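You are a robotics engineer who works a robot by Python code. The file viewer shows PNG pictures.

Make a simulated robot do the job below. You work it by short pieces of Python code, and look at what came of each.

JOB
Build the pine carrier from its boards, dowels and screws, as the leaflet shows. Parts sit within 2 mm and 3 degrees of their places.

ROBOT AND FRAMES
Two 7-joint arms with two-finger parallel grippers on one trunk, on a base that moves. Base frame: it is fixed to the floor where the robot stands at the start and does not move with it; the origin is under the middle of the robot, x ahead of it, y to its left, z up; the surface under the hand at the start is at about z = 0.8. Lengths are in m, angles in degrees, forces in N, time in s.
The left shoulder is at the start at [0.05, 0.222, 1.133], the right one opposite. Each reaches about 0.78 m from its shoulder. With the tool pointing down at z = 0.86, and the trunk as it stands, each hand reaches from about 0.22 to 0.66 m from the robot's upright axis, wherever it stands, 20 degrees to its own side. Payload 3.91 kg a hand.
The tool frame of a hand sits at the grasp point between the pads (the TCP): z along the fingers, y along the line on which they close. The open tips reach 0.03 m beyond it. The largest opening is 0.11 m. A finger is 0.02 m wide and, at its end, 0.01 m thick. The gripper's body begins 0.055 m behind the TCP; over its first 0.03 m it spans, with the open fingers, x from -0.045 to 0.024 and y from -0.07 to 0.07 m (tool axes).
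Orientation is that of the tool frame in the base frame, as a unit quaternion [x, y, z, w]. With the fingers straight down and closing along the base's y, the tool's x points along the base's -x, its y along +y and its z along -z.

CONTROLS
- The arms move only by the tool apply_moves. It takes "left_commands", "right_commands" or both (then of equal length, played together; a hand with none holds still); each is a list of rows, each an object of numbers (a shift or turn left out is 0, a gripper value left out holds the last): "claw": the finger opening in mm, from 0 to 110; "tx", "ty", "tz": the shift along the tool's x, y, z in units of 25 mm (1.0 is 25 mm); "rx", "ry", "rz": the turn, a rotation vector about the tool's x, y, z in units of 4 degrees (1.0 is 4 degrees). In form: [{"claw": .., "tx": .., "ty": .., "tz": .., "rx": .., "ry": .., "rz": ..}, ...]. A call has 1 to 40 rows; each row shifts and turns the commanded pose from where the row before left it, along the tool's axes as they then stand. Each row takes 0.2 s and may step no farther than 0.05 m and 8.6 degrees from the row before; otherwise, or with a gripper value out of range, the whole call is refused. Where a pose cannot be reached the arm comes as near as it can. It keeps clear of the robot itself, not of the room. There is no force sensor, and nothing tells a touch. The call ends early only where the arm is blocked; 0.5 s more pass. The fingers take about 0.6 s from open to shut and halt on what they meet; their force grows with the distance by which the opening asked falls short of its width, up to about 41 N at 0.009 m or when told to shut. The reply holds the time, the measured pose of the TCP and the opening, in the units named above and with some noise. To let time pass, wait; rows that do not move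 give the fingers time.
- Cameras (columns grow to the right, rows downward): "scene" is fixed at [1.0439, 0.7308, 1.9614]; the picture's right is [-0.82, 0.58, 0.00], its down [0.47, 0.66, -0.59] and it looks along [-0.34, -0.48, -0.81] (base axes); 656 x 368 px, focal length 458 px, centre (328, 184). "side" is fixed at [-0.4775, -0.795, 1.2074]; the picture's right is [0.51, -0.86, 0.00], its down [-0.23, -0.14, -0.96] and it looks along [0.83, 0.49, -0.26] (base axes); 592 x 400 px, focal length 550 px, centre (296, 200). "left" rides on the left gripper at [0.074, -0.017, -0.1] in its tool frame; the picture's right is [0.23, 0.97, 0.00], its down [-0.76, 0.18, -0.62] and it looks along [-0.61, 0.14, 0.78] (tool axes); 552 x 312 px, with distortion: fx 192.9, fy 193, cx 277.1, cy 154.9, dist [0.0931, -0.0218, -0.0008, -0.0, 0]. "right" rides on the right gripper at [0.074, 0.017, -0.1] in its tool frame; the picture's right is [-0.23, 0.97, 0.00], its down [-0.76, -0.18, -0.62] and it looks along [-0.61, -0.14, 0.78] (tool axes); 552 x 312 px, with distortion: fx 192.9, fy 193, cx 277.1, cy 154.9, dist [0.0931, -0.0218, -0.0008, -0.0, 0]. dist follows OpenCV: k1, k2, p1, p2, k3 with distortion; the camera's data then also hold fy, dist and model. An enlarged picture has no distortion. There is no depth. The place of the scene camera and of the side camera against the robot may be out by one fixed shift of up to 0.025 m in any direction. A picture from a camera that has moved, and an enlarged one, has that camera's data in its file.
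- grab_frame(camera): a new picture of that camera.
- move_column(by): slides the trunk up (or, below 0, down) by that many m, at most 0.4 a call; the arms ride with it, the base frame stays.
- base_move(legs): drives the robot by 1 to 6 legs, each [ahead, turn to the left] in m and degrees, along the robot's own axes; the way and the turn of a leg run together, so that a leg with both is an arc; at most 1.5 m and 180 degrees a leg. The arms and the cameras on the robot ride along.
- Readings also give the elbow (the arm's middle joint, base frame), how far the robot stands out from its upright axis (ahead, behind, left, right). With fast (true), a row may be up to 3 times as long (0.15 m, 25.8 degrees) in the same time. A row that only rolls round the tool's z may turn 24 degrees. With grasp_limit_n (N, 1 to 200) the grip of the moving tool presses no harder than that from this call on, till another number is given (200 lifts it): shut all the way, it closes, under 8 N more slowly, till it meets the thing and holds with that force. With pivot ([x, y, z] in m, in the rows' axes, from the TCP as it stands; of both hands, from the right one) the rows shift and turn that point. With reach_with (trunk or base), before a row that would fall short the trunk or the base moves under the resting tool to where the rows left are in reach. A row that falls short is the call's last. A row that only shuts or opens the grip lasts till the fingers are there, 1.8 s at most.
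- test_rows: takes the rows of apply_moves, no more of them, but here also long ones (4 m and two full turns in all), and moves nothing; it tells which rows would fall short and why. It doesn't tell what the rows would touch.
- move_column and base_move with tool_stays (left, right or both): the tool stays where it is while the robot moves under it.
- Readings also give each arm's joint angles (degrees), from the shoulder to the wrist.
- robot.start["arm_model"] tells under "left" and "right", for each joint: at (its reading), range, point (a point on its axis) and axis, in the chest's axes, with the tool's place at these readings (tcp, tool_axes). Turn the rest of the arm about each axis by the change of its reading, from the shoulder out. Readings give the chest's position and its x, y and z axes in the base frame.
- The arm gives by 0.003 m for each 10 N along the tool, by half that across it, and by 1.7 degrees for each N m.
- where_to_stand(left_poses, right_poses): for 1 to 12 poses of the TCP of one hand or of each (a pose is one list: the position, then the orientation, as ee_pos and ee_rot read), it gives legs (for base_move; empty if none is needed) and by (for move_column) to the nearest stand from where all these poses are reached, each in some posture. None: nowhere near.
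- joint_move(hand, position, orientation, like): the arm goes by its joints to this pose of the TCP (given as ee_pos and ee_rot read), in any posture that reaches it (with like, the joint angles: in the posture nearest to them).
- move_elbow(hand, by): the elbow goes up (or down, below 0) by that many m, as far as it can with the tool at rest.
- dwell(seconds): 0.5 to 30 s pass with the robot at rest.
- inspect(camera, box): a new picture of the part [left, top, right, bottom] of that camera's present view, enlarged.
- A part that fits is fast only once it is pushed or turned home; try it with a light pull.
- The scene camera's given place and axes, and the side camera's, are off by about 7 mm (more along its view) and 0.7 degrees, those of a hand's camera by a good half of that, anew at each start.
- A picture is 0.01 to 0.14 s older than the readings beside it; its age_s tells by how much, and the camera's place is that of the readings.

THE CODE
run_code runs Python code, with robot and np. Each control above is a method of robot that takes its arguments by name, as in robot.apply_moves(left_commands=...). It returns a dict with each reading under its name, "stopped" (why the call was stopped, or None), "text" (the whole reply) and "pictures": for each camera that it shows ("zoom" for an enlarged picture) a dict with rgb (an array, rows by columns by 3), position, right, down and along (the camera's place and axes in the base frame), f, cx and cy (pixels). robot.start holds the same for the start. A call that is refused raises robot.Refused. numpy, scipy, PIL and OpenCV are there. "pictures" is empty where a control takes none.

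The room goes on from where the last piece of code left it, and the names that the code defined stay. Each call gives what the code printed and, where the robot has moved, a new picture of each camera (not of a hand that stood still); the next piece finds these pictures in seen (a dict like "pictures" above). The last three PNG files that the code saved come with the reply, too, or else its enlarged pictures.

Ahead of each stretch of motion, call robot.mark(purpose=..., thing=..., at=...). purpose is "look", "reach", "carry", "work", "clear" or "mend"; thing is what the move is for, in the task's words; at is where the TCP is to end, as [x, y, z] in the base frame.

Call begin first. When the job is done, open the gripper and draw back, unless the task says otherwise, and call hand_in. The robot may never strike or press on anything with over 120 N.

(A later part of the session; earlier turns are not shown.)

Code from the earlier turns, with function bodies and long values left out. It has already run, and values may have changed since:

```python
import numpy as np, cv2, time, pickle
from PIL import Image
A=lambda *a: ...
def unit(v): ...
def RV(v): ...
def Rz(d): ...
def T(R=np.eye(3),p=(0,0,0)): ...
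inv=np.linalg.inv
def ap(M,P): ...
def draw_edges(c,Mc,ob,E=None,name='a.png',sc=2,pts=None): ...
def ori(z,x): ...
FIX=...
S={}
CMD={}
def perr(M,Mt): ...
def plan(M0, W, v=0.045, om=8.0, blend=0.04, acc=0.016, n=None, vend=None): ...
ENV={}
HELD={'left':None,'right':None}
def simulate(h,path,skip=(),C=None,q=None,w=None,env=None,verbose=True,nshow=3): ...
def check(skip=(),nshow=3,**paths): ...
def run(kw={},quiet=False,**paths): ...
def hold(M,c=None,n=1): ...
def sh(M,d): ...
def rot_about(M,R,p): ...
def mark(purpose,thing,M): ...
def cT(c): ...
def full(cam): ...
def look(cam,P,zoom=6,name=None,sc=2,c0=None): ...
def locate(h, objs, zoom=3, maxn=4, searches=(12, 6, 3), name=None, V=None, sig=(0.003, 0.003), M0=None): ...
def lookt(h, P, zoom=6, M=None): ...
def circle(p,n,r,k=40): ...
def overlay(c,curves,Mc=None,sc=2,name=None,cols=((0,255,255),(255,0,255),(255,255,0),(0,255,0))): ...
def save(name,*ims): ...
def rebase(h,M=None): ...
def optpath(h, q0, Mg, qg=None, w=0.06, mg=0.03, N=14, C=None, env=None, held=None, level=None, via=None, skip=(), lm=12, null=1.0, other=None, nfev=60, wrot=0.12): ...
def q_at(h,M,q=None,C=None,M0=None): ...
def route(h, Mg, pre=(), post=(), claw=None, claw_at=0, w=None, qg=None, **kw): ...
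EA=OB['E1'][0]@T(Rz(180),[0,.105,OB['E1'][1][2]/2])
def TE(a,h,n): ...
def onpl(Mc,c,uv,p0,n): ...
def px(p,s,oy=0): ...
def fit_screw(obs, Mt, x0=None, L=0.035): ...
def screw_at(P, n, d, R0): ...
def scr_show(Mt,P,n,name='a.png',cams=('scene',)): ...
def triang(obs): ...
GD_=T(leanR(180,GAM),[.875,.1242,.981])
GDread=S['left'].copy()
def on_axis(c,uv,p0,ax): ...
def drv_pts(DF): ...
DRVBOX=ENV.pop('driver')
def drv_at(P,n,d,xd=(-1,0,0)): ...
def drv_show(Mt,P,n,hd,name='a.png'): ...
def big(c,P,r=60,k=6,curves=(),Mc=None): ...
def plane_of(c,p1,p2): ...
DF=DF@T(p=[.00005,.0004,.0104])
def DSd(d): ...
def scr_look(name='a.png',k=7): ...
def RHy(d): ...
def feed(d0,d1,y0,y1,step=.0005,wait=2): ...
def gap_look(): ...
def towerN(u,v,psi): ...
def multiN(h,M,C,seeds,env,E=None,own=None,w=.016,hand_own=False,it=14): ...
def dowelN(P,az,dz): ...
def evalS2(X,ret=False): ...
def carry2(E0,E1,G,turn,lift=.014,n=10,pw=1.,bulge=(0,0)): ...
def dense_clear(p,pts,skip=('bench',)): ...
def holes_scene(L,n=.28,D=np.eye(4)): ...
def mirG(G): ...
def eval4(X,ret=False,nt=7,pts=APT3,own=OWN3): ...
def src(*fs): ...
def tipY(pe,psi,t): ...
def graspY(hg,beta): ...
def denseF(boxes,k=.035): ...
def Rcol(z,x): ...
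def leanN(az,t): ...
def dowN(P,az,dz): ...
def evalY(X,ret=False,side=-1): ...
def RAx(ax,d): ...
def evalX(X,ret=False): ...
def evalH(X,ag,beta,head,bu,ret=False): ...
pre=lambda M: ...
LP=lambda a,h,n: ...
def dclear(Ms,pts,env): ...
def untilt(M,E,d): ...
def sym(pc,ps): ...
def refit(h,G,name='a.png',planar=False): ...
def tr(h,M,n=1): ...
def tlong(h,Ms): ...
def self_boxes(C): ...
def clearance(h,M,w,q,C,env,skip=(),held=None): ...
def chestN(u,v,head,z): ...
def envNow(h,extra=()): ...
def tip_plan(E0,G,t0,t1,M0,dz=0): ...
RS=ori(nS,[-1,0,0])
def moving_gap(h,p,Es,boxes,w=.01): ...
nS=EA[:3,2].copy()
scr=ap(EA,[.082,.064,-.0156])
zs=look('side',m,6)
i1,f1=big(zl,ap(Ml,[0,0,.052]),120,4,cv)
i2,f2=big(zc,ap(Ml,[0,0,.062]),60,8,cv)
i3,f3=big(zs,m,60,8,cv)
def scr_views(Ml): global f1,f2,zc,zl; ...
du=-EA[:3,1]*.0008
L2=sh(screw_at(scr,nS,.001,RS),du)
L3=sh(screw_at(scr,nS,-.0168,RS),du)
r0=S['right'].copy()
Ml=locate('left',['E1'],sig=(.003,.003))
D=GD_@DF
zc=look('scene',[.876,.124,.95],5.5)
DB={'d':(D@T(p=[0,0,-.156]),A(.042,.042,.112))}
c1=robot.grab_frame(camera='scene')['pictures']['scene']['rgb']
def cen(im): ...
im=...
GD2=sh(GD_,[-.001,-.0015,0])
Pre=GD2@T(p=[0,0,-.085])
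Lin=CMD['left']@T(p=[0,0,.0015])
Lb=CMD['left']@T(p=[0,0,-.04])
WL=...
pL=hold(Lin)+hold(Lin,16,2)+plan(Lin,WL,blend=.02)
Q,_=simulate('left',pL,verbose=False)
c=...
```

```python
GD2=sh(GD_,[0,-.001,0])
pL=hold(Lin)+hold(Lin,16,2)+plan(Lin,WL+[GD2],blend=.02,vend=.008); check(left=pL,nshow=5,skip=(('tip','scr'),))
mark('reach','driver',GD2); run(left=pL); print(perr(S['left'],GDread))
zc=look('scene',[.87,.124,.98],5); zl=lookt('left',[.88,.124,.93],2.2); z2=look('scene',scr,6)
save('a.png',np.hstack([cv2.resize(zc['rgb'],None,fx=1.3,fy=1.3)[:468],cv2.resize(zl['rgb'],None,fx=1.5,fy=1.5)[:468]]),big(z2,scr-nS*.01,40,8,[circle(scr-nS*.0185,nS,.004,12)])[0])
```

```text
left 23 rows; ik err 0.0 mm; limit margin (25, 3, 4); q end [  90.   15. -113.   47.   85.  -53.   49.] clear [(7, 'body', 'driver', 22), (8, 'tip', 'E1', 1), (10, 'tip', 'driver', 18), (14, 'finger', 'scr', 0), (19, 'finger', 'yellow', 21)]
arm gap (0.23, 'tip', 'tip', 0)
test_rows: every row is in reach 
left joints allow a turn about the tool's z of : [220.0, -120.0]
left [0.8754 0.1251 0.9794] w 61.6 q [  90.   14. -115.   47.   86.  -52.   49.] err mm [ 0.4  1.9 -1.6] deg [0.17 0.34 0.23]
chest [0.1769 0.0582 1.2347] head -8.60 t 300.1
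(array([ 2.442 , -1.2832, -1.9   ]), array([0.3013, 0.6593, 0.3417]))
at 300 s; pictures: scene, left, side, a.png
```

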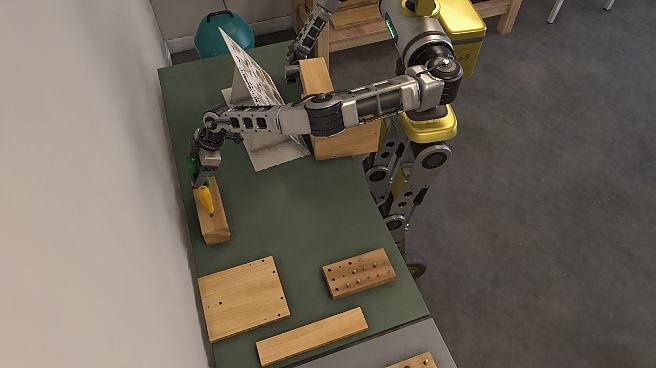

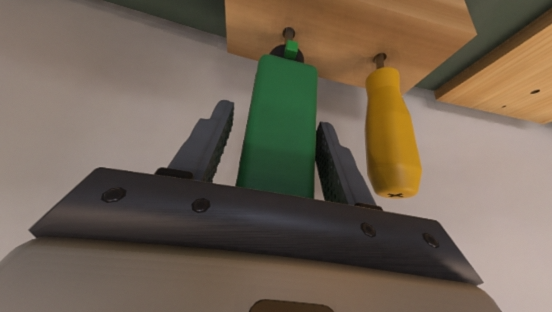

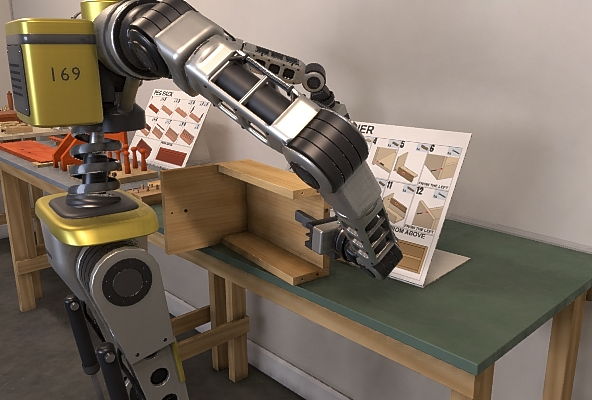

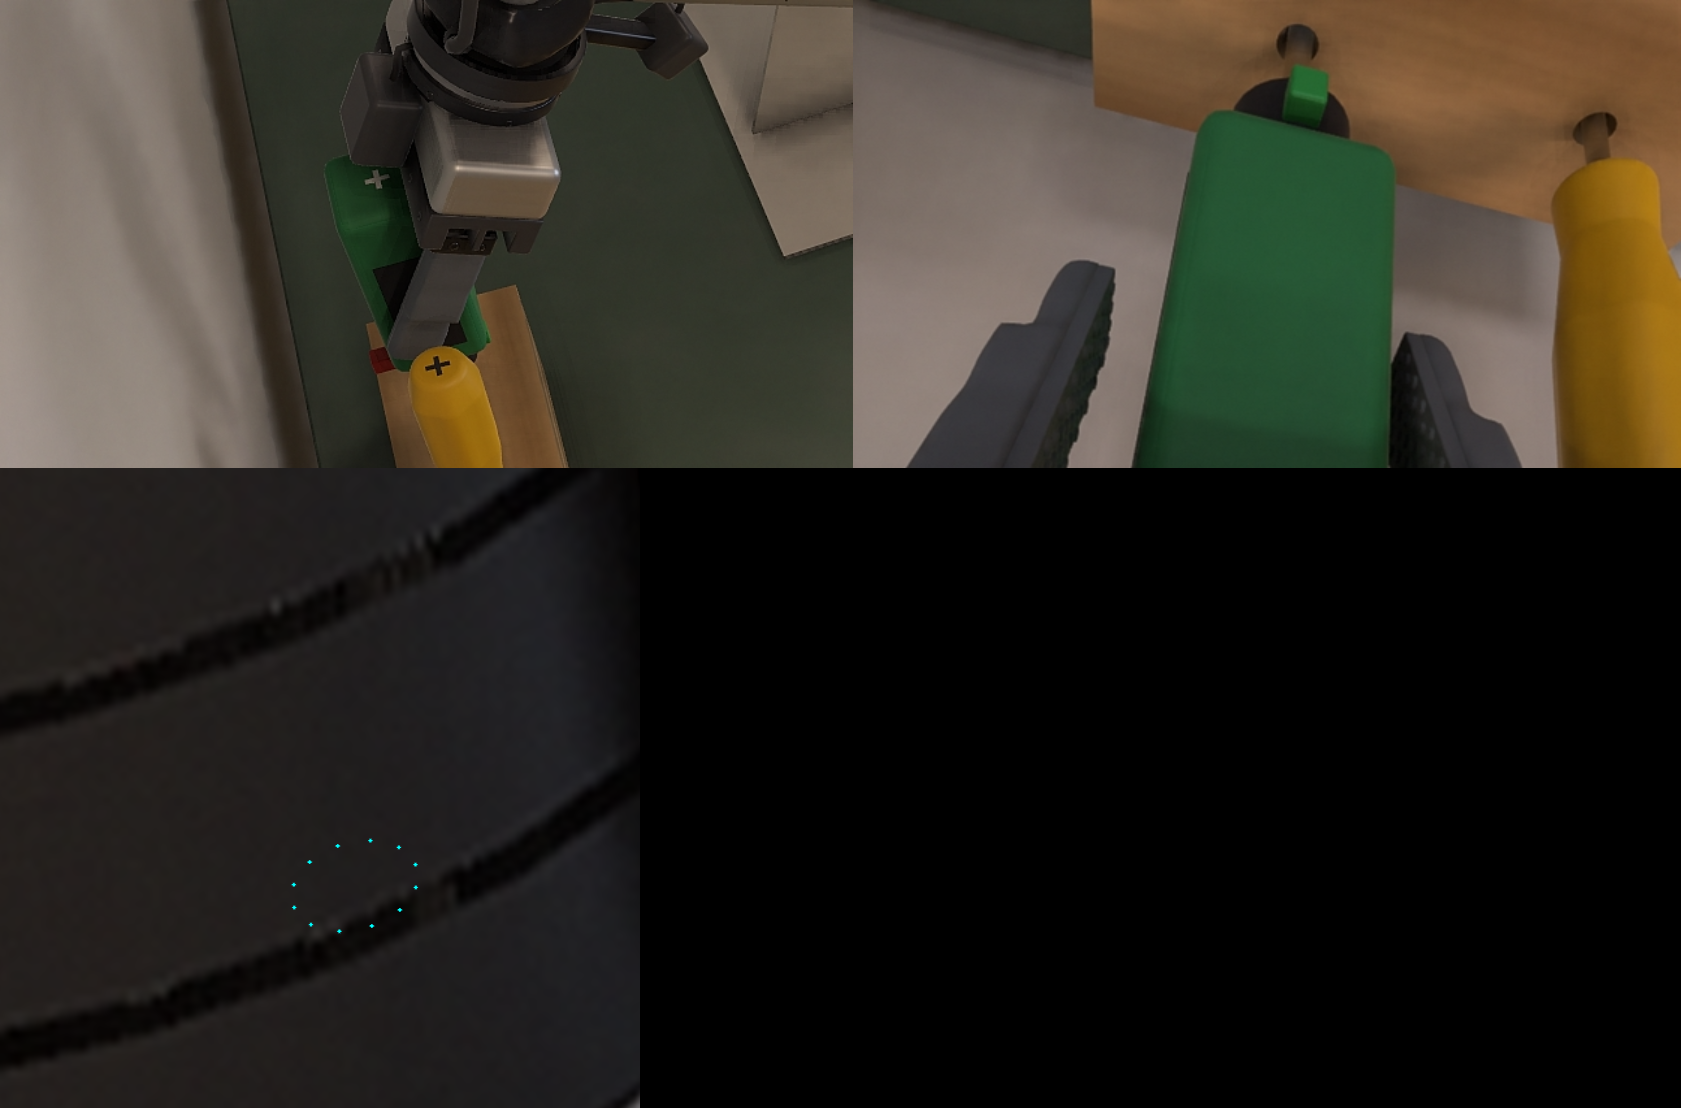

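```python
M=S['left']; Pn=onpl(zl['M'],zl,[px((1297-853,42),1.5)],[0,0,.869],[0,0,1])[0]; print('hole',Pn,'in driver frame',ap(inv(M@DF),Pn)*1e3)
Dn=M@DF; DB={'d':(Dn@T(p=[0,0,-.165]),A(.044,.042,.11))}
save('a.png',draw_edges(zl,zl['M'],DB,None,None,2.4,pts=np.vstack([ap(Dn,[[0,0,-s] for s in (.066,.08)]),circle(ap(Dn,[0,0,-.0665]),[0,0,1],.005,12)])))
```

```text
hole [0.8786 0.1246 0.869 ] in driver frame [  0.9165  -1.5931 -67.0231]
at 300 s; pictures: a.png
```

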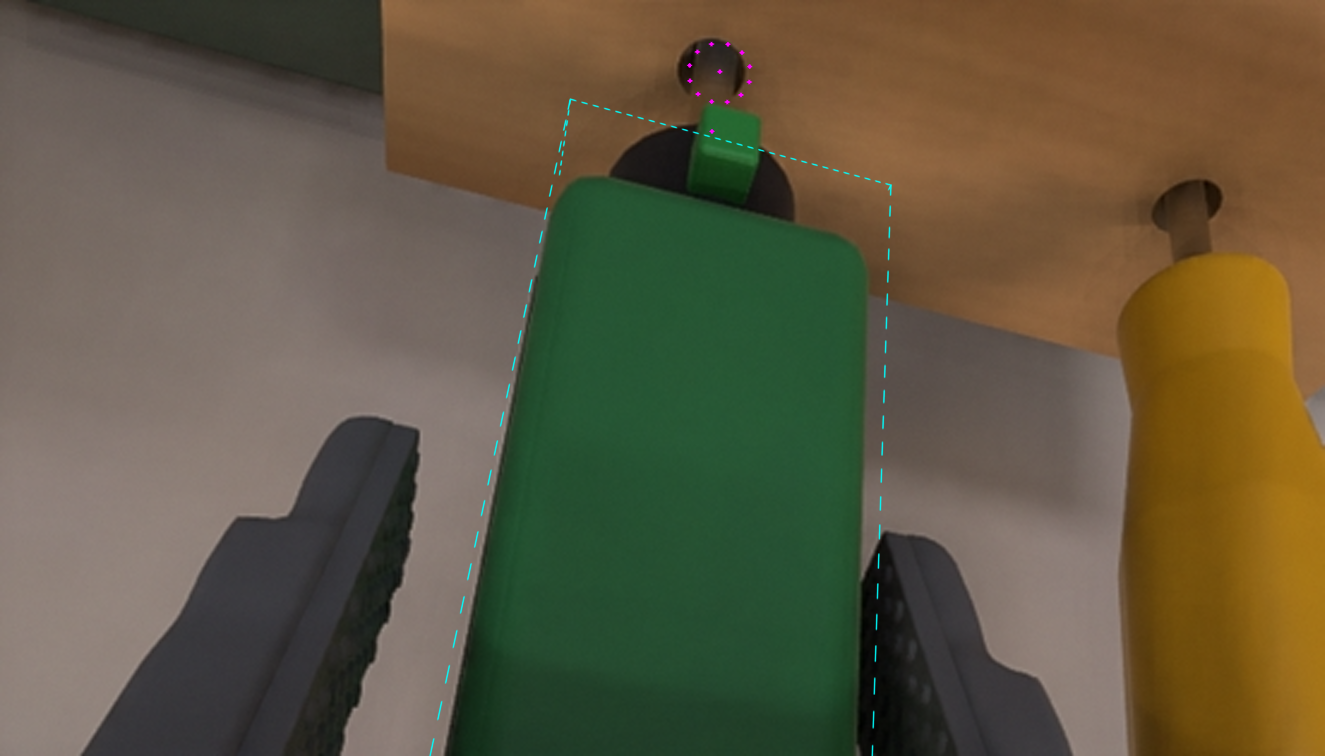

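```python
ENV.pop('driver'); HELD['left']=drv_pts(DF); Gc=sh(CMD['left'],[0,-.0005,0]); U=sh(Gc,[0,0,.085]); P1=sh(U,[-.07,.03,.012])
DT=drv_at(scr,nS,.034)
q=q_at('left',P1,q_at('left',U)); print(np.degrees(q).round())
WL=optpath('left',q,sh(DT,-nS*.03),[50,85,-112,115,30,55,95],w=.042,mg=.035,lm=20)
pL=plan(Gc,[sh(Gc,[0,0,.06]),U,P1]+WL+[DT],blend=.012,acc=.01,vend=.01); check(left=pL,nshow=5,skip=(('held','holder'),('held','bench')))
Q,_=simulate('left',pL,verbose=False)
for (m,c),q in list(zip(pL,Q))[::2]: print(m[:3,3].round(3),ap(m@DF,[0,0,0]).round(3),np.degrees(q).round(),clearance('left',m,.042,q,S['C'],ENV,(),HELD['left'])[0])
```

```text
[ 108.   31. -117.   81.   83.  -61.   63.]
optpath left costs [0.033] len 0.41 q end [  64.   93. -127.  107.   27.   64.  107.]
left 22 rows; ik err 0.0 mm; limit margin (17, 3, 21); q end [  66.   91. -130.  112.   29.   59.  103.] clear [(14, 'held', 'scr', 21), (20, 'finger', 'yellow', 0), (27, 'held', 'yellow', 4), (28, 'tip', 'yellow', 2), (34, 'held', 'E1', 21)]
arm gap (0.352, 'cam', 'tip', 0)
test_rows: every row is in reach 
[0.875 0.123 0.99 ] [0.88  0.123 0.813] [  92.   14. -115.   48.   87.  -53.   49.] (-0.0281, 'held', 'holder')
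[0.875 0.123 1.038] [0.88  0.123 0.861] [  97.   16. -114.   50.   88.  -57.   48.] (-0.0084, 'held', 'holder')
[0.824 0.145 1.075] [0.829 0.145 0.897] [ 106.   27. -116.   74.   85.  -60.   59.] (0.0267, 'held', 'yellow')
[0.785 0.162 1.053] [0.791 0.124 0.88 ] [ 105.   40. -115.   90.   81.  -50.   67.] (0.0544, 'held', 'yellow')
[0.757 0.173 1.024] [0.767 0.092 0.867] [  99.   52. -115.   99.   77.  -34.   71.] (0.0669, 'held', 'bench')
[0.723 0.187 0.997] [0.74  0.068 0.866] [  90.   62. -114.  106.   67.  -16.   77.] (0.0618, 'held', 'plate')
[0.683 0.204 0.972] [0.703 0.055 0.877] [  75.   71. -109.  108.   59.    5.   81.] (0.0642, 'held', 'plate')
[0.636 0.228 0.95 ] [0.649 0.059 0.897] [  71.   73. -119.  104.   52.   32.   87.] (0.0599, 'held', 'sheet')
[0.577 0.257 0.94 ] [0.568 0.08  0.927] [  65.   74. -125.   98.   43.   56.   95.] (0.0475, 'wrist', 'pins')
[0.51  0.295 0.958] [0.488 0.118 0.961] [  65.   85. -129.  103.   33.   65.  102.] (0.0397, 'held', 'scr')
[0.481 0.291 0.972] [0.46  0.115 0.972] [  66.   91. -130.  111.   28.   61.  104.] (0.0235, 'held', 'scr')
at 300 s; pictures: scene, side
```

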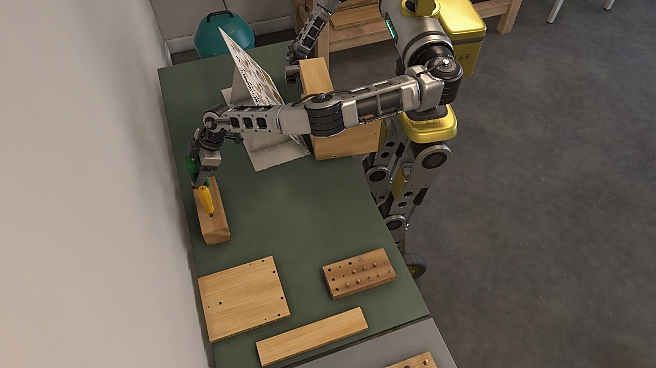

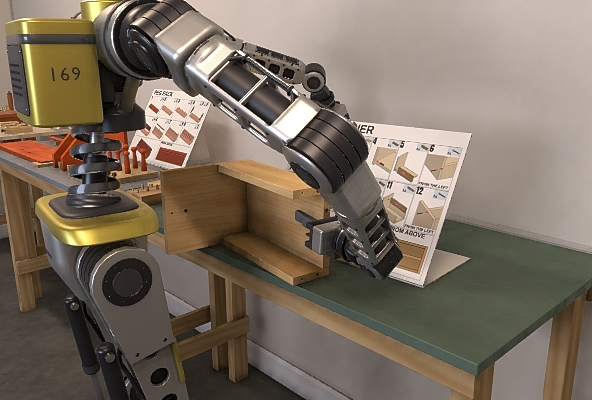

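```python
pL=plan(Gc,[U],acc=.01,vend=.012)+plan(U,[P1]+WL+[DT],blend=.015,acc=.02,vend=.01); check(left=pL,nshow=3,skip=(('held','holder'),('held','bench')))
mark('carry','driver',DT); run(left=hold(Gc,0),quiet=True); print(S['leftw']); assert .039<S['leftw']<.044
GDread2=S['left'].copy(); run(left=pL)
Ml=locate('left',['E1'],sig=(.003,.003)); print(perr(Ml,DT))
def drv_views(M,hd=.018):
    global zc,zs,f1,f2,f3,zl
    D=M@DF; cv=[circle(scr,nS,.004,12),ap(D,[[0,0,-s] for s in (0,.011,.03,.05,.07)]),circle(scr-nS*hd,nS,.004,12)]; m=scr-nS*.04
    zc=look('scene',m,6); zs=look('side',m,6); i1,f1=big(zc,m,75,6,cv); i2,f2=big(zs,scr-nS*.06,112,4,cv); zl=lookt('left',scr-nS*.03,4,M); save('a.png',np.hstack([i1[:896],i2]),overlay(zl,cv,sc=1.5))
drv_views(Ml)
```

```text
left 24 rows; ik err 0.0 mm; limit margin (17, 3, 23); q end [  66.   91. -130.  112.   29.   59.  103.] clear [(14, 'held', 'scr', 23), (20, 'finger', 'yellow', 0), (27, 'held', 'yellow', 6)]
arm gap (0.351, 'cam', 'tip', 0)
test_rows: every row is in reach 
left joints allow a turn about the tool's z of : [220.0, -120.0]
0.042
left joints allow a turn about the tool's z of : [270.0, -60.0]
left [0.4801 0.284  0.9723] w 42.0 q [  59.   91. -124.  112.   29.   59.  103.] err mm [0.5 2.5 0.5] deg [0.24 0.41 0.22]
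chest [0.1773 0.0576 1.2364] head -8.60 t 306.3
locate left seen-read mm [-0.35 -1.14  0.08] deg [-0.01 -0.07 -0.04] n 57 med 0.07 sd [0.69 0.44 0.63 2.49 1.34 2.59]
(array([0.1162, 1.3204, 0.5408]), array([0.2308, 0.3456, 0.1755]))
at 306 s; pictures: scene, left, side, a.png
```

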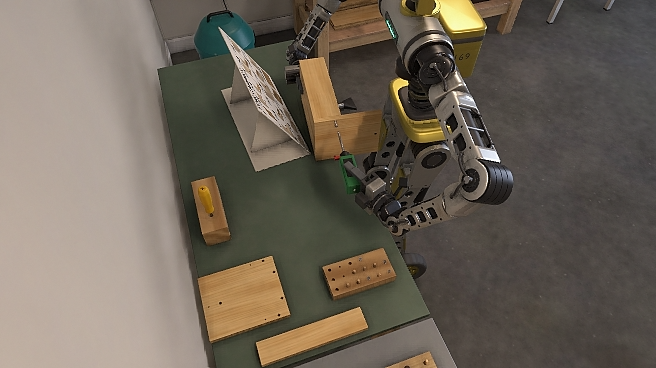

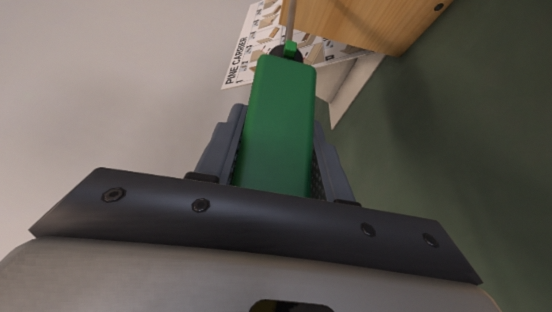

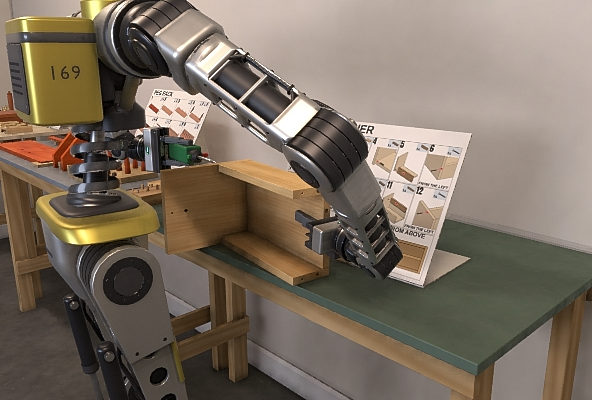

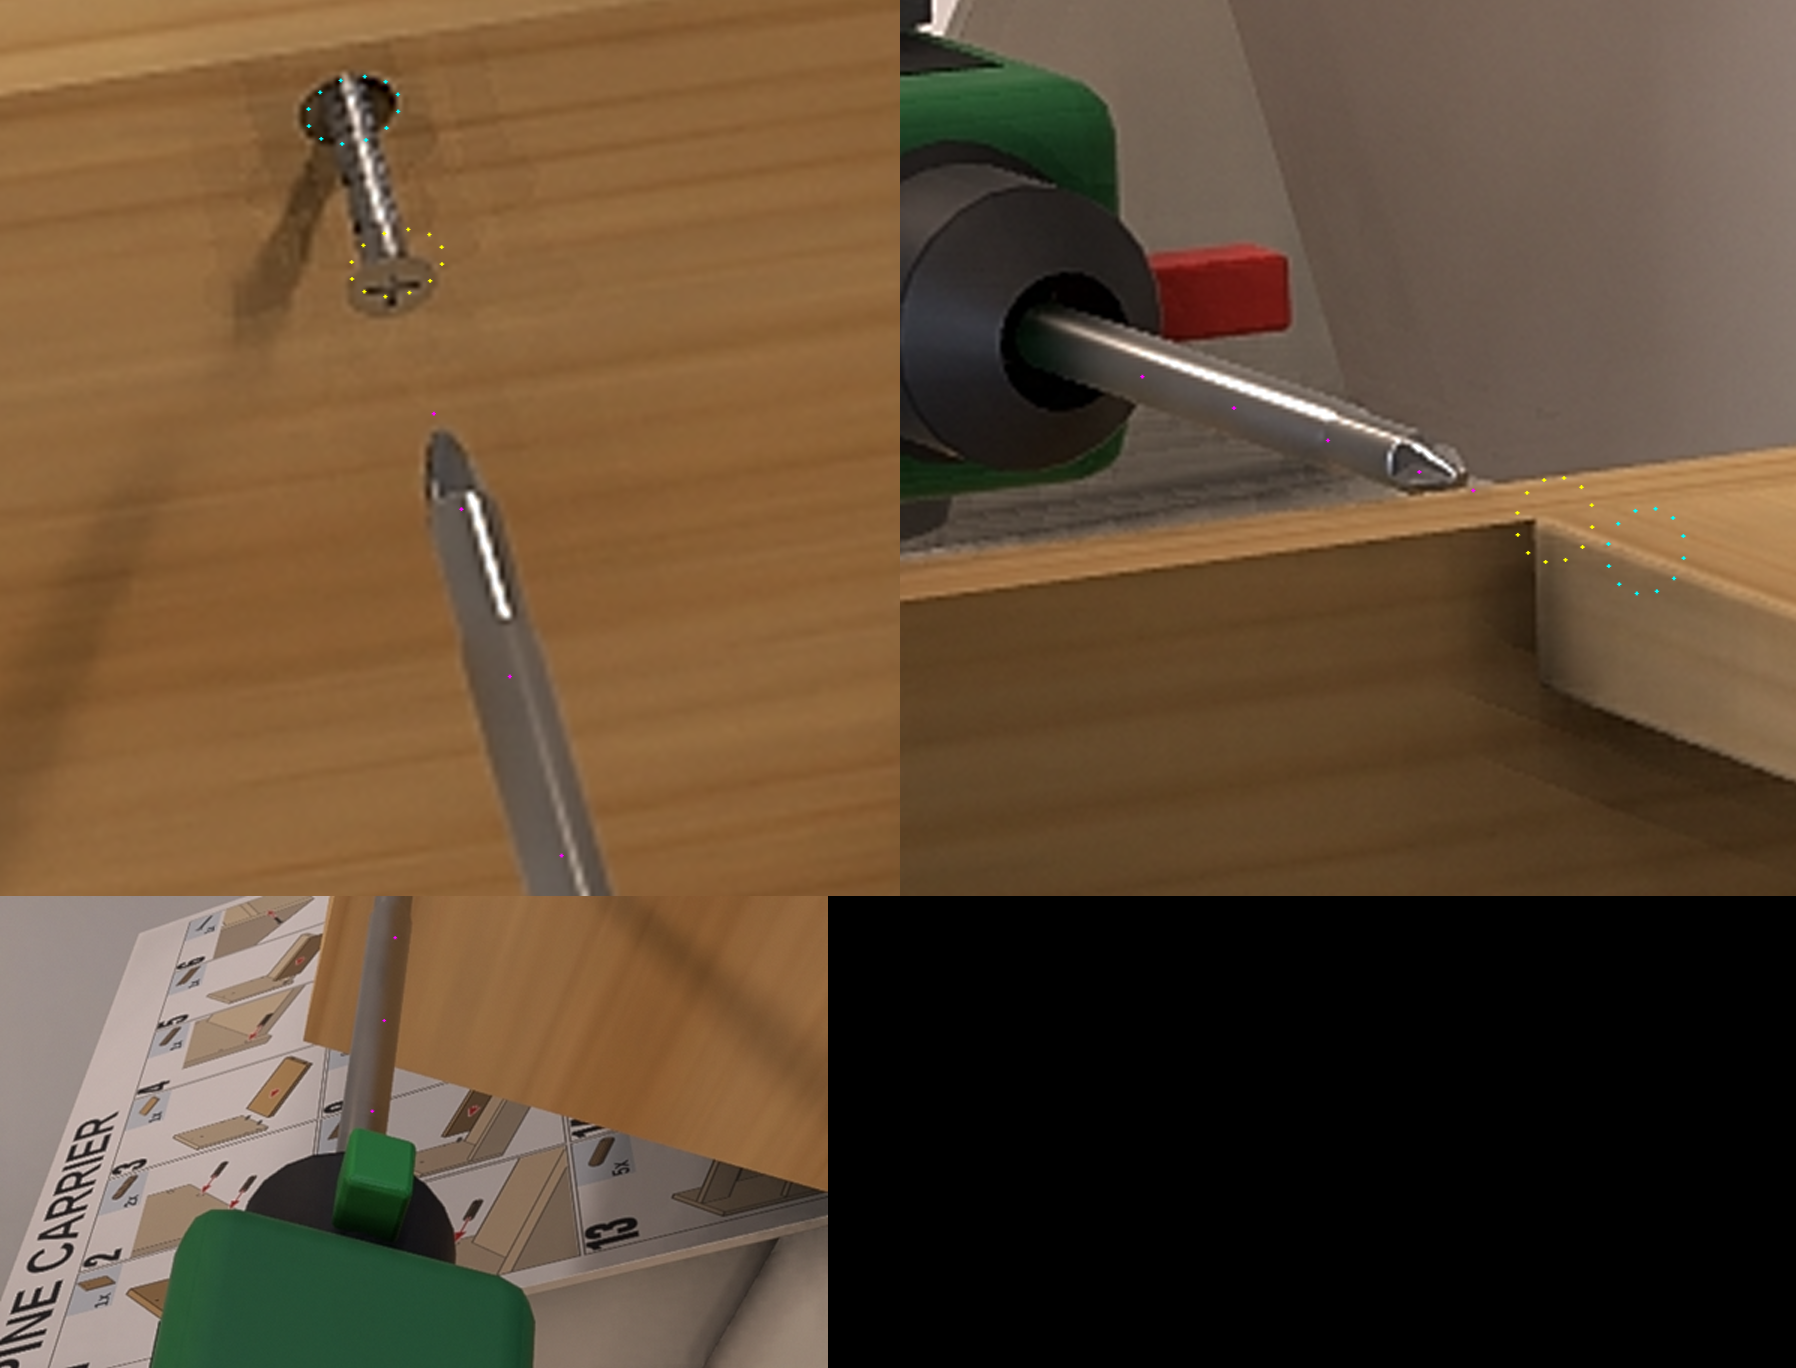

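```python
tip,e=triang([(zc,f1((440,430))),(zs,f2((566,478)))]); s1,e1=triang([(zc,f1((569,895))),(zs,f2((160,340)))])
Hh=onpl(cT(zc),zc,[f1((349,109))],scr,nS)[0]
E_=lambda P:(ap(inv(EA),P)*1e3).round(2)
print('tip',E_(tip),e,'model',E_((Ml@DF)[:3,3]),'hole',E_(Hh))
for dz in (0,-.0008,-.0015): print('head',dz,E_(onpl(cT(zc),zc,[f1((392,289))],Hh+[0,0,dz],[0,0,1])[0]))
n1,d1=plane_of(zc,f1((461,500)),f1((569,895))); n2,d2=plane_of(zs,f2((160,341)),f2((490,454))); ax=unit(np.cross(n1,n2)); ax*=np.sign(ax@nS); print('axis in EA',EA[:3,:3].T@ax)
```

```text
tip [ 82.63  63.3  -53.35] [0.29, 0.29] model [ 81.96  63.53 -50.94] hole [ 82.16  63.66 -15.6 ]
head 0 [ 82.27  62.97 -36.73]
head -0.0008 [ 81.46  63.13 -36.  ]
head -0.0015 [ 80.76  63.28 -35.35]
axis in EA [0.0017 0.0072 1.    ]
at 306 s; pictures: none, as the robot has not moved
```

```python
DF0=DF.copy(); DF=DF.copy(); DF[:3,3]=ap(inv(Ml),tip); rebase('left',Ml)
hd=ap(EA,[.0813,.0633,-.0357]); DS0=T(Ml[:3,:3],Ml[:3,3]+hd-tip)
mark('work','screw',DSd(.022)); run(left=plan(CMD['left'],[DSd(-.0015)],acc=.005))
zc=look('scene',scr-nS*.02,6); i1,f1=big(zc,hd,45,9,[hd[None],(hd-nS*.0015)[None]]); zs=look('side',scr-nS*.045,6); i2,f2=big(zs,scr-nS*.05,101,4,[ap(DSd(-.0015)@DF,[[0,0,-s] for s in (0,.011,.03,.05,.07)])]); save('a.png',np.hstack([i1[:808],i2]))
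```

```text
left joints allow a turn about the tool's z of : [270.0, -70.0]
left [0.4767 0.2672 0.9729] w 42.0 q [  59.   90. -124.  114.   31.   57.  100.] err mm [-0.7  0.3  1.8] deg [0.01 0.07 0.04]
chest [0.1772 0.0576 1.2364] head -8.60 t 307.3
at 307 s; pictures: scene, left, side, a.png
```

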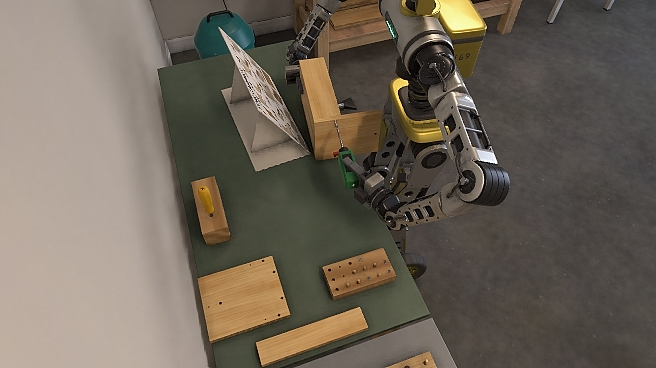

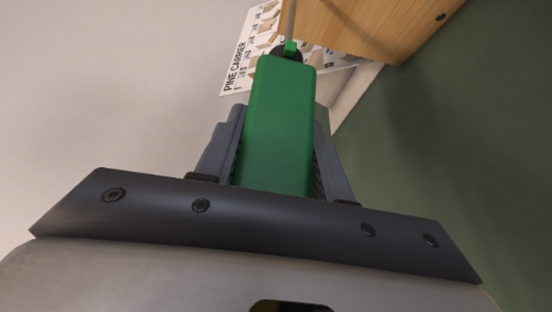

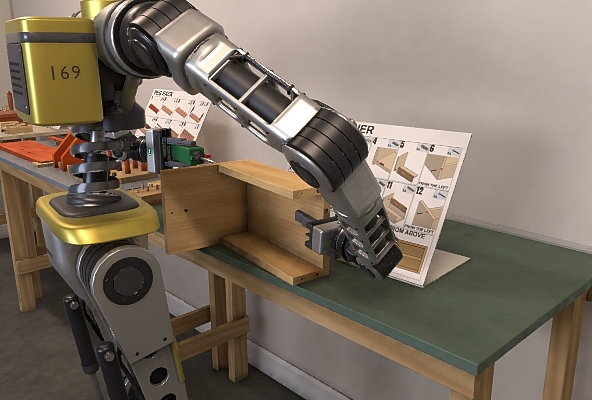

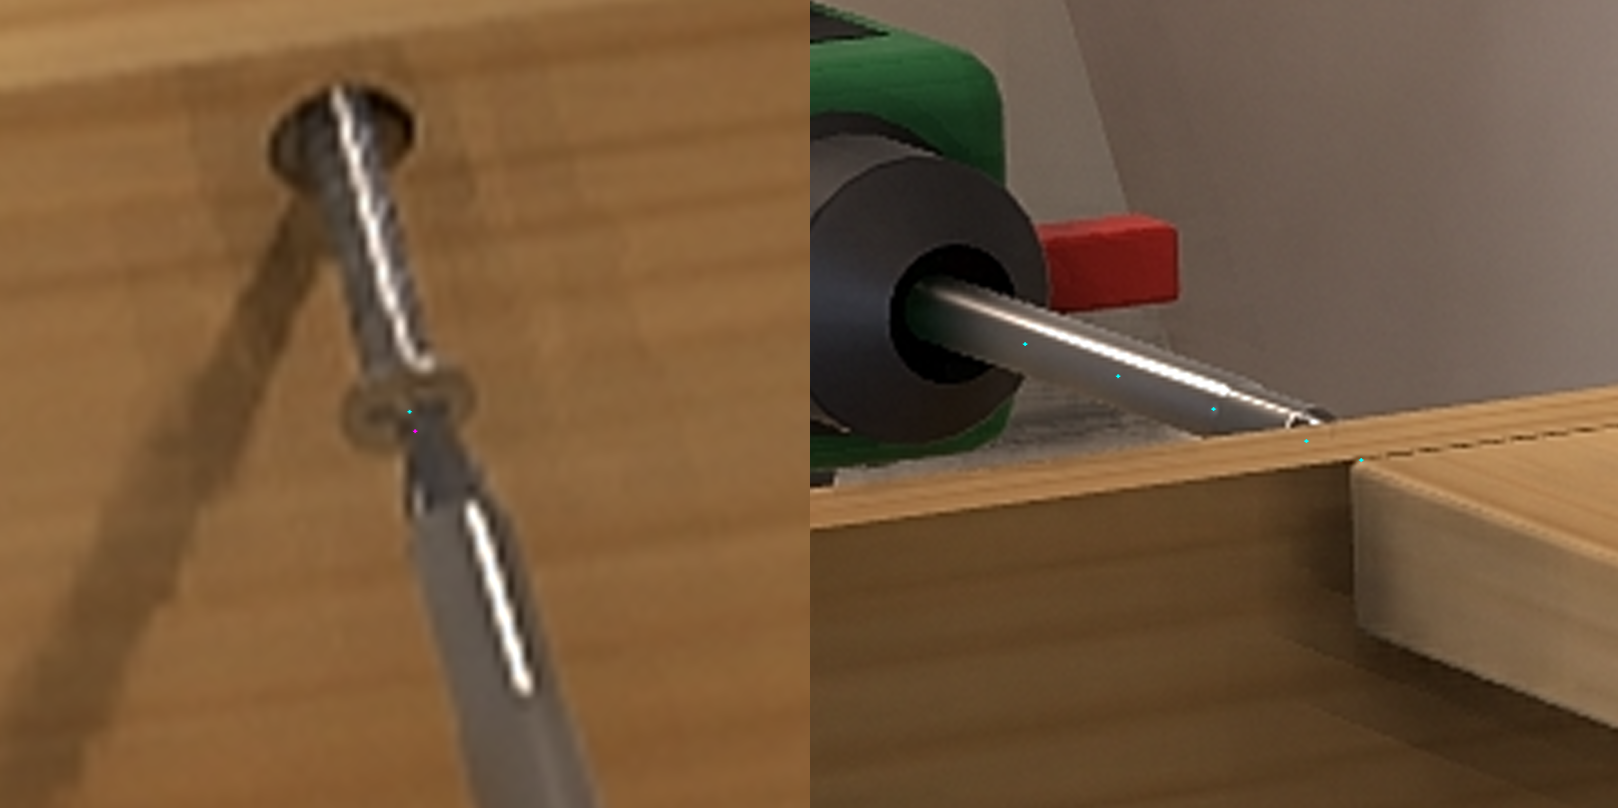

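```python
DS0=sh(DS0,A(0,0,-.0015)-EA[:3,1]*.0007)
run(left=hold(DSd(-.0015))+hold(DSd(-.0005)))
def bit_look(d):
    zc=look('scene',scr-nS*.02,6); i1,f1=big(zc,hd,45,9,[hd[None]]); zs=look('side',scr-nS*.045,6); i2,f2=big(zs,scr-nS*.05,101,4,[hd+np.outer([d-s for s in (0,.011,.03,.05,.07)],nS)]); save('a.png',np.hstack([i1[:808],i2]))
bit_look(0)
```

```text
left joints allow a turn about the tool's z of : [270.0, -70.0]
left [0.4771 0.2657 0.9711] w 42.0 q [  58.   89. -124.  114.   32.   57.  100.] err mm [-0.9 -0.1  1.5] deg [0.01 0.07 0.04]
chest [0.1773 0.0576 1.2364] head -8.60 t 307.8
at 308 s; pictures: scene, side, a.png
```

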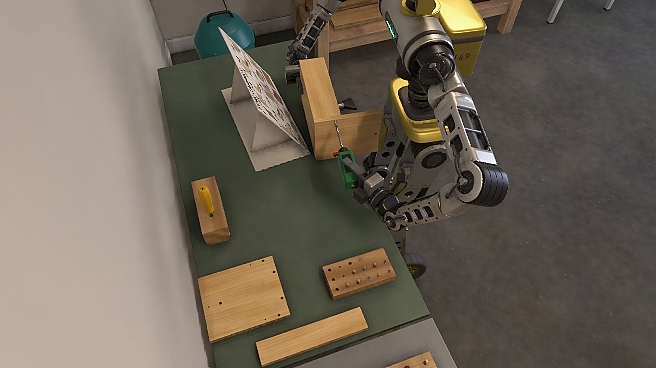

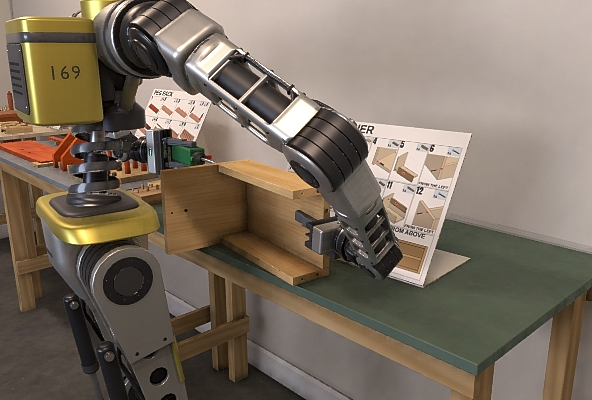

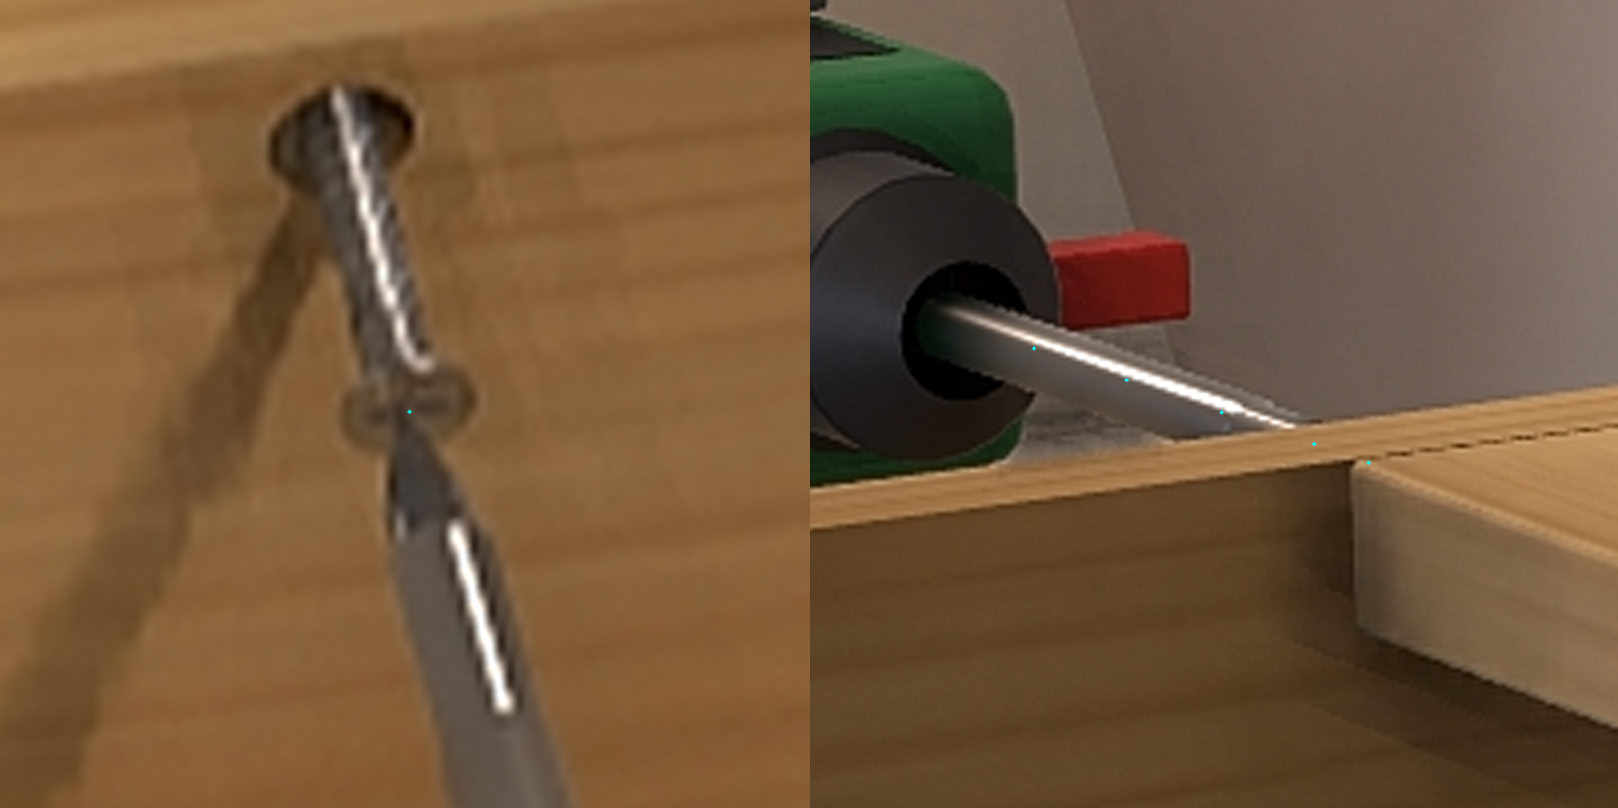

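```python
DS0=sh(DS0,[0,0,.0006]); RH0=CMD['right'].copy(); L0_=S['left'].copy(); R0_=S['right'].copy(); hax=EA[:3,1].copy()
def RHy(d): return rot_about(RH0,Rz(d)@RV(hax*np.radians(-d*.45)),RH0[:3,3])
feed(0,.006,0,0,step=.001,wait=0); bit_look(.005)
im0=np.array(Image.open('a.png'))
feed(.006,.016,0,-1.0,step=.0006,wait=1); bit_look(.008); save('a.png',im0,np.array(Image.open('a.png')))
```

```text
left joints allow a turn about the tool's z of : [270.0, -70.0]
right joints allow a turn about the tool's z of : [330.0, -40.0]
left [0.4764 0.2612 0.9693] w 42.0 q [  58.   89. -124.  115.   33.   56.   99.] err mm [-0.6  1.8 -1. ] deg [-0.12  0.19  0.04]
right [ 0.4726 -0.1802  0.9034] w 15.8 q [  34.   58.  -83.   79.   -0.   74. -140.] err mm [-0.5  3.1  2.5] deg [ 0.39  0.01 -0.18]
chest [0.1772 0.0581 1.2364] head -8.59 t 309.4
L moved 4.600809372466681 R moved [-0.069  -0.1235  0.    ]
left joints allow a turn about the tool's z of : [270.0, -70.0]
right joints allow a turn about the tool's z of : [330.0, -70.0]
left [0.4759 0.2561 0.969 ] w 42.0 q [  58.   88. -124.  115.   34.   56.   97.] err mm [ 0.4  6.6 -1.3] deg [-0.32  0.04  0.29]
right [ 0.4714 -0.1834  0.904 ] w 15.8 q [  34.   59.  -83.   80.   -0.   73. -140.] err mm [-1.6 -0.1  3.1] deg [ 0.28 -0.2   0.45]
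chest [0.1772 0.0581 1.2365] head -8.59 t 313.1
L moved 9.715943110649611 R moved [-1.2305 -3.3624  0.6   ]
at 313 s; pictures: scene, left, side, a.png
```

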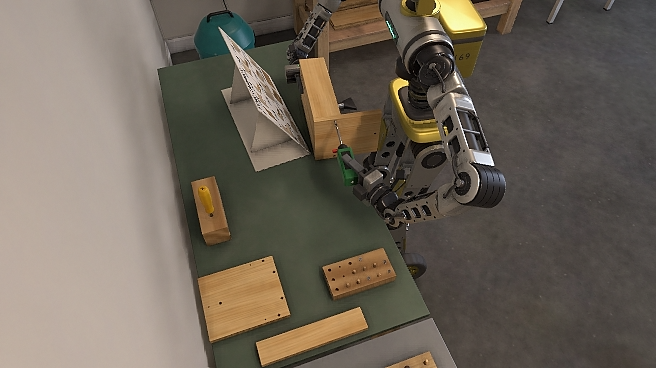

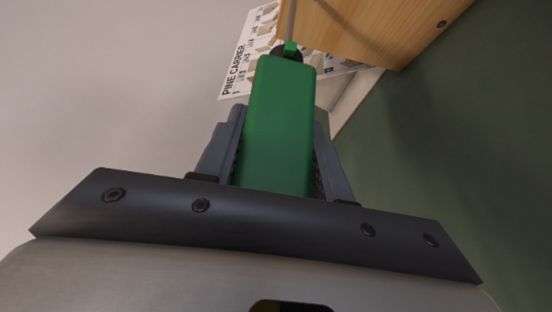

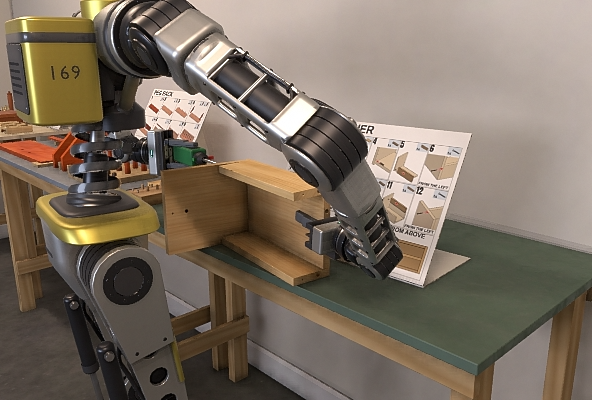

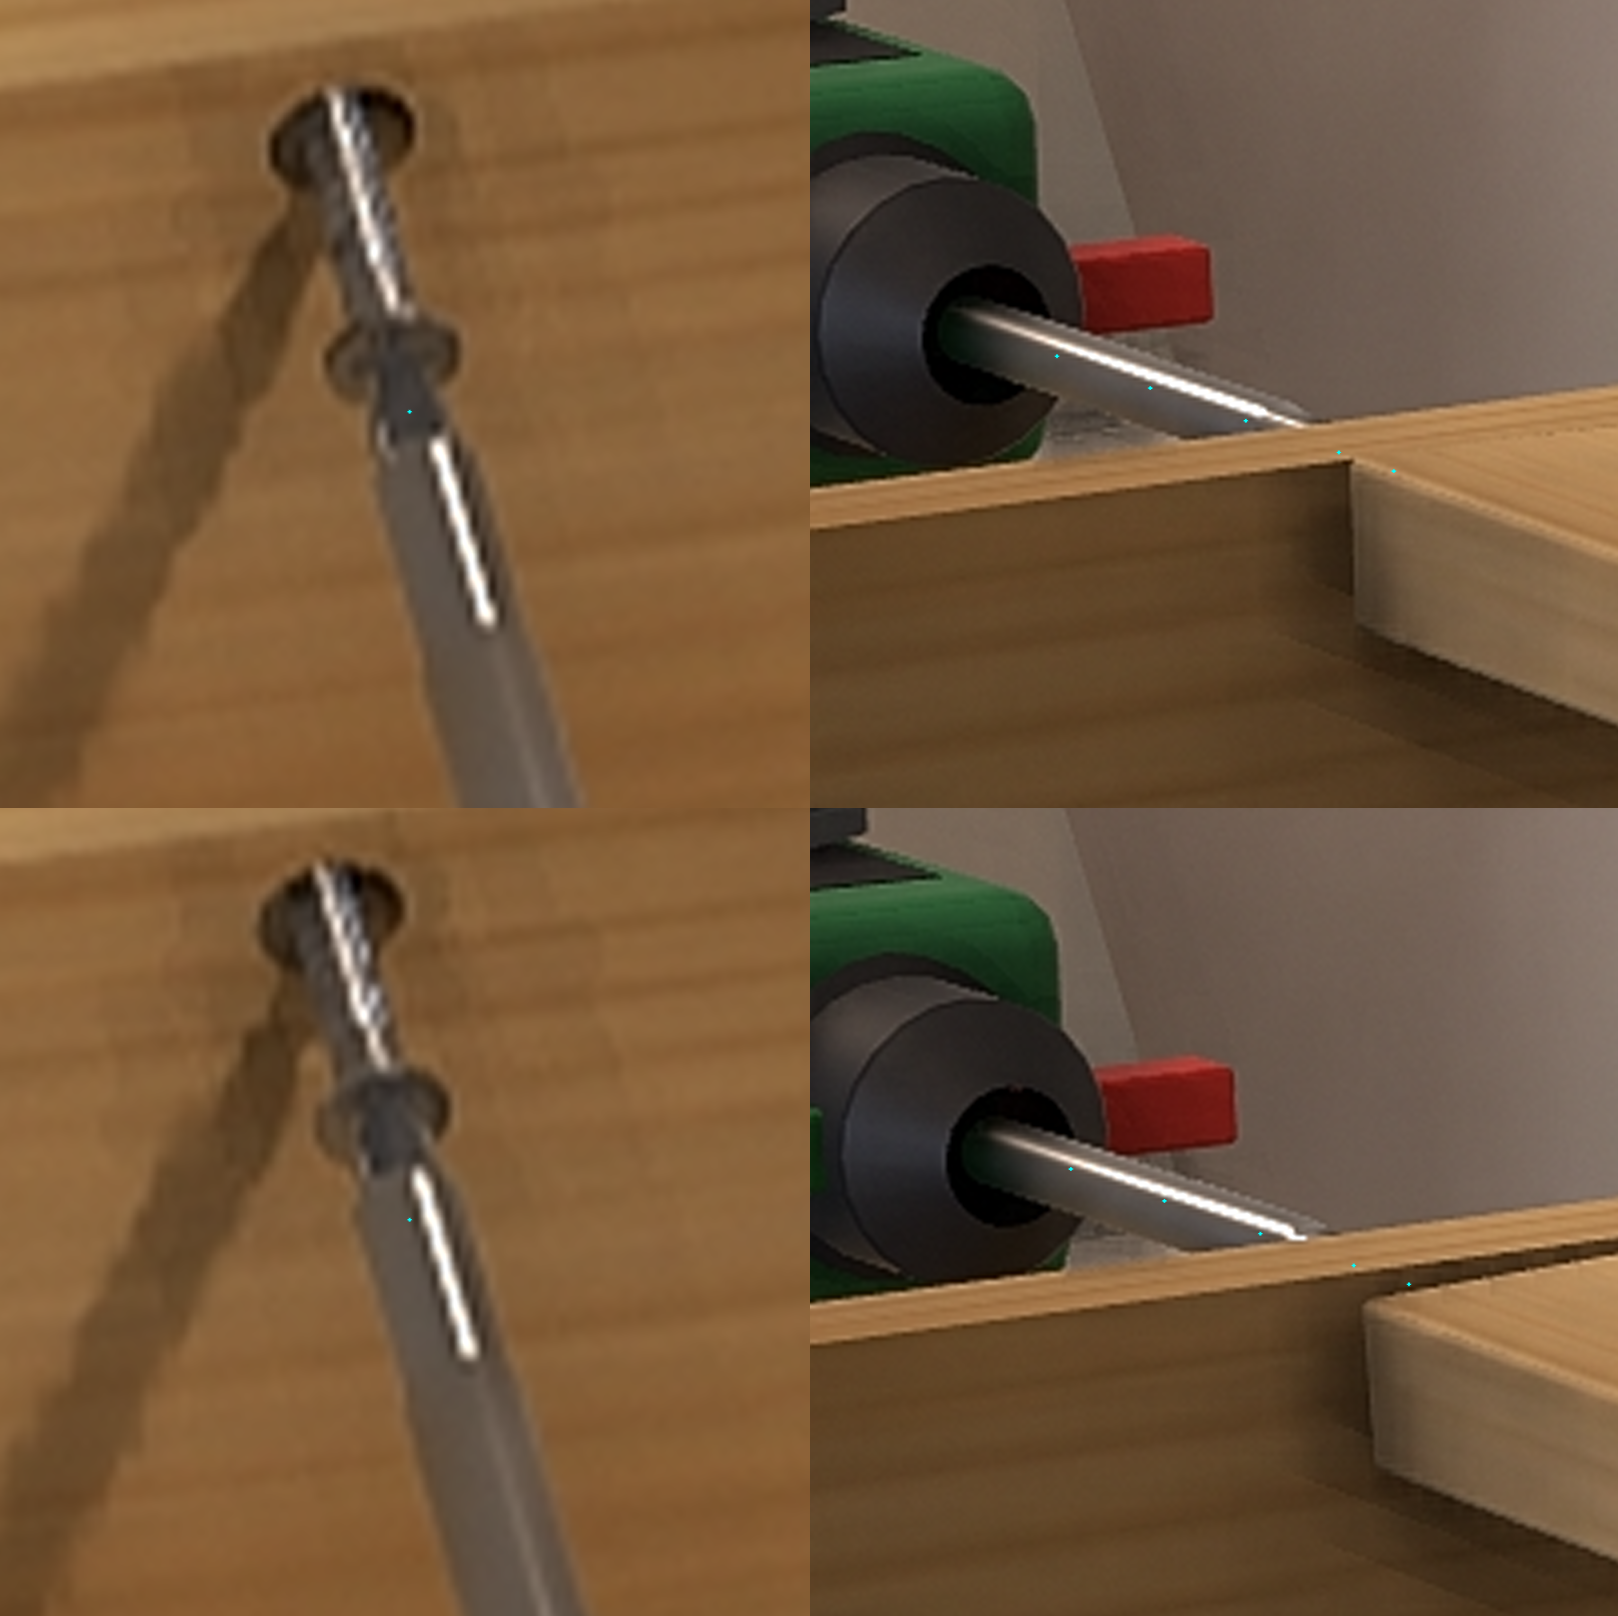

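```python
zs=look('side',ap(EA,[.06,.06,.13]),3.2); zc=look('scene',ap(EA,[.08,.05,.13]),4.5); pr=robot.grab_frame(camera='right')['pictures']['right']
zs2=look('side',ap(EA,[.082,.06,.01]),6); zc2=look('scene',ap(EA,[.09,.042,0]),6)
save('a.png',np.hstack([cv2.resize(zs['rgb'],None,fx=1.5,fy=1.5)[:552],cv2.resize(zc['rgb'],None,fx=1.5,fy=1.5)[:552]]),np.hstack([big(zs2,ap(EA,[.082,.05,.01]),110,4)[0],big(zc2,ap(EA,[.09,.042,0]),110,4)[0]])[150:750],cv2.resize(pr['rgb'],None,fx=1.5,fy=1.5))
```

```text
at 316 s; pictures: a.png
```

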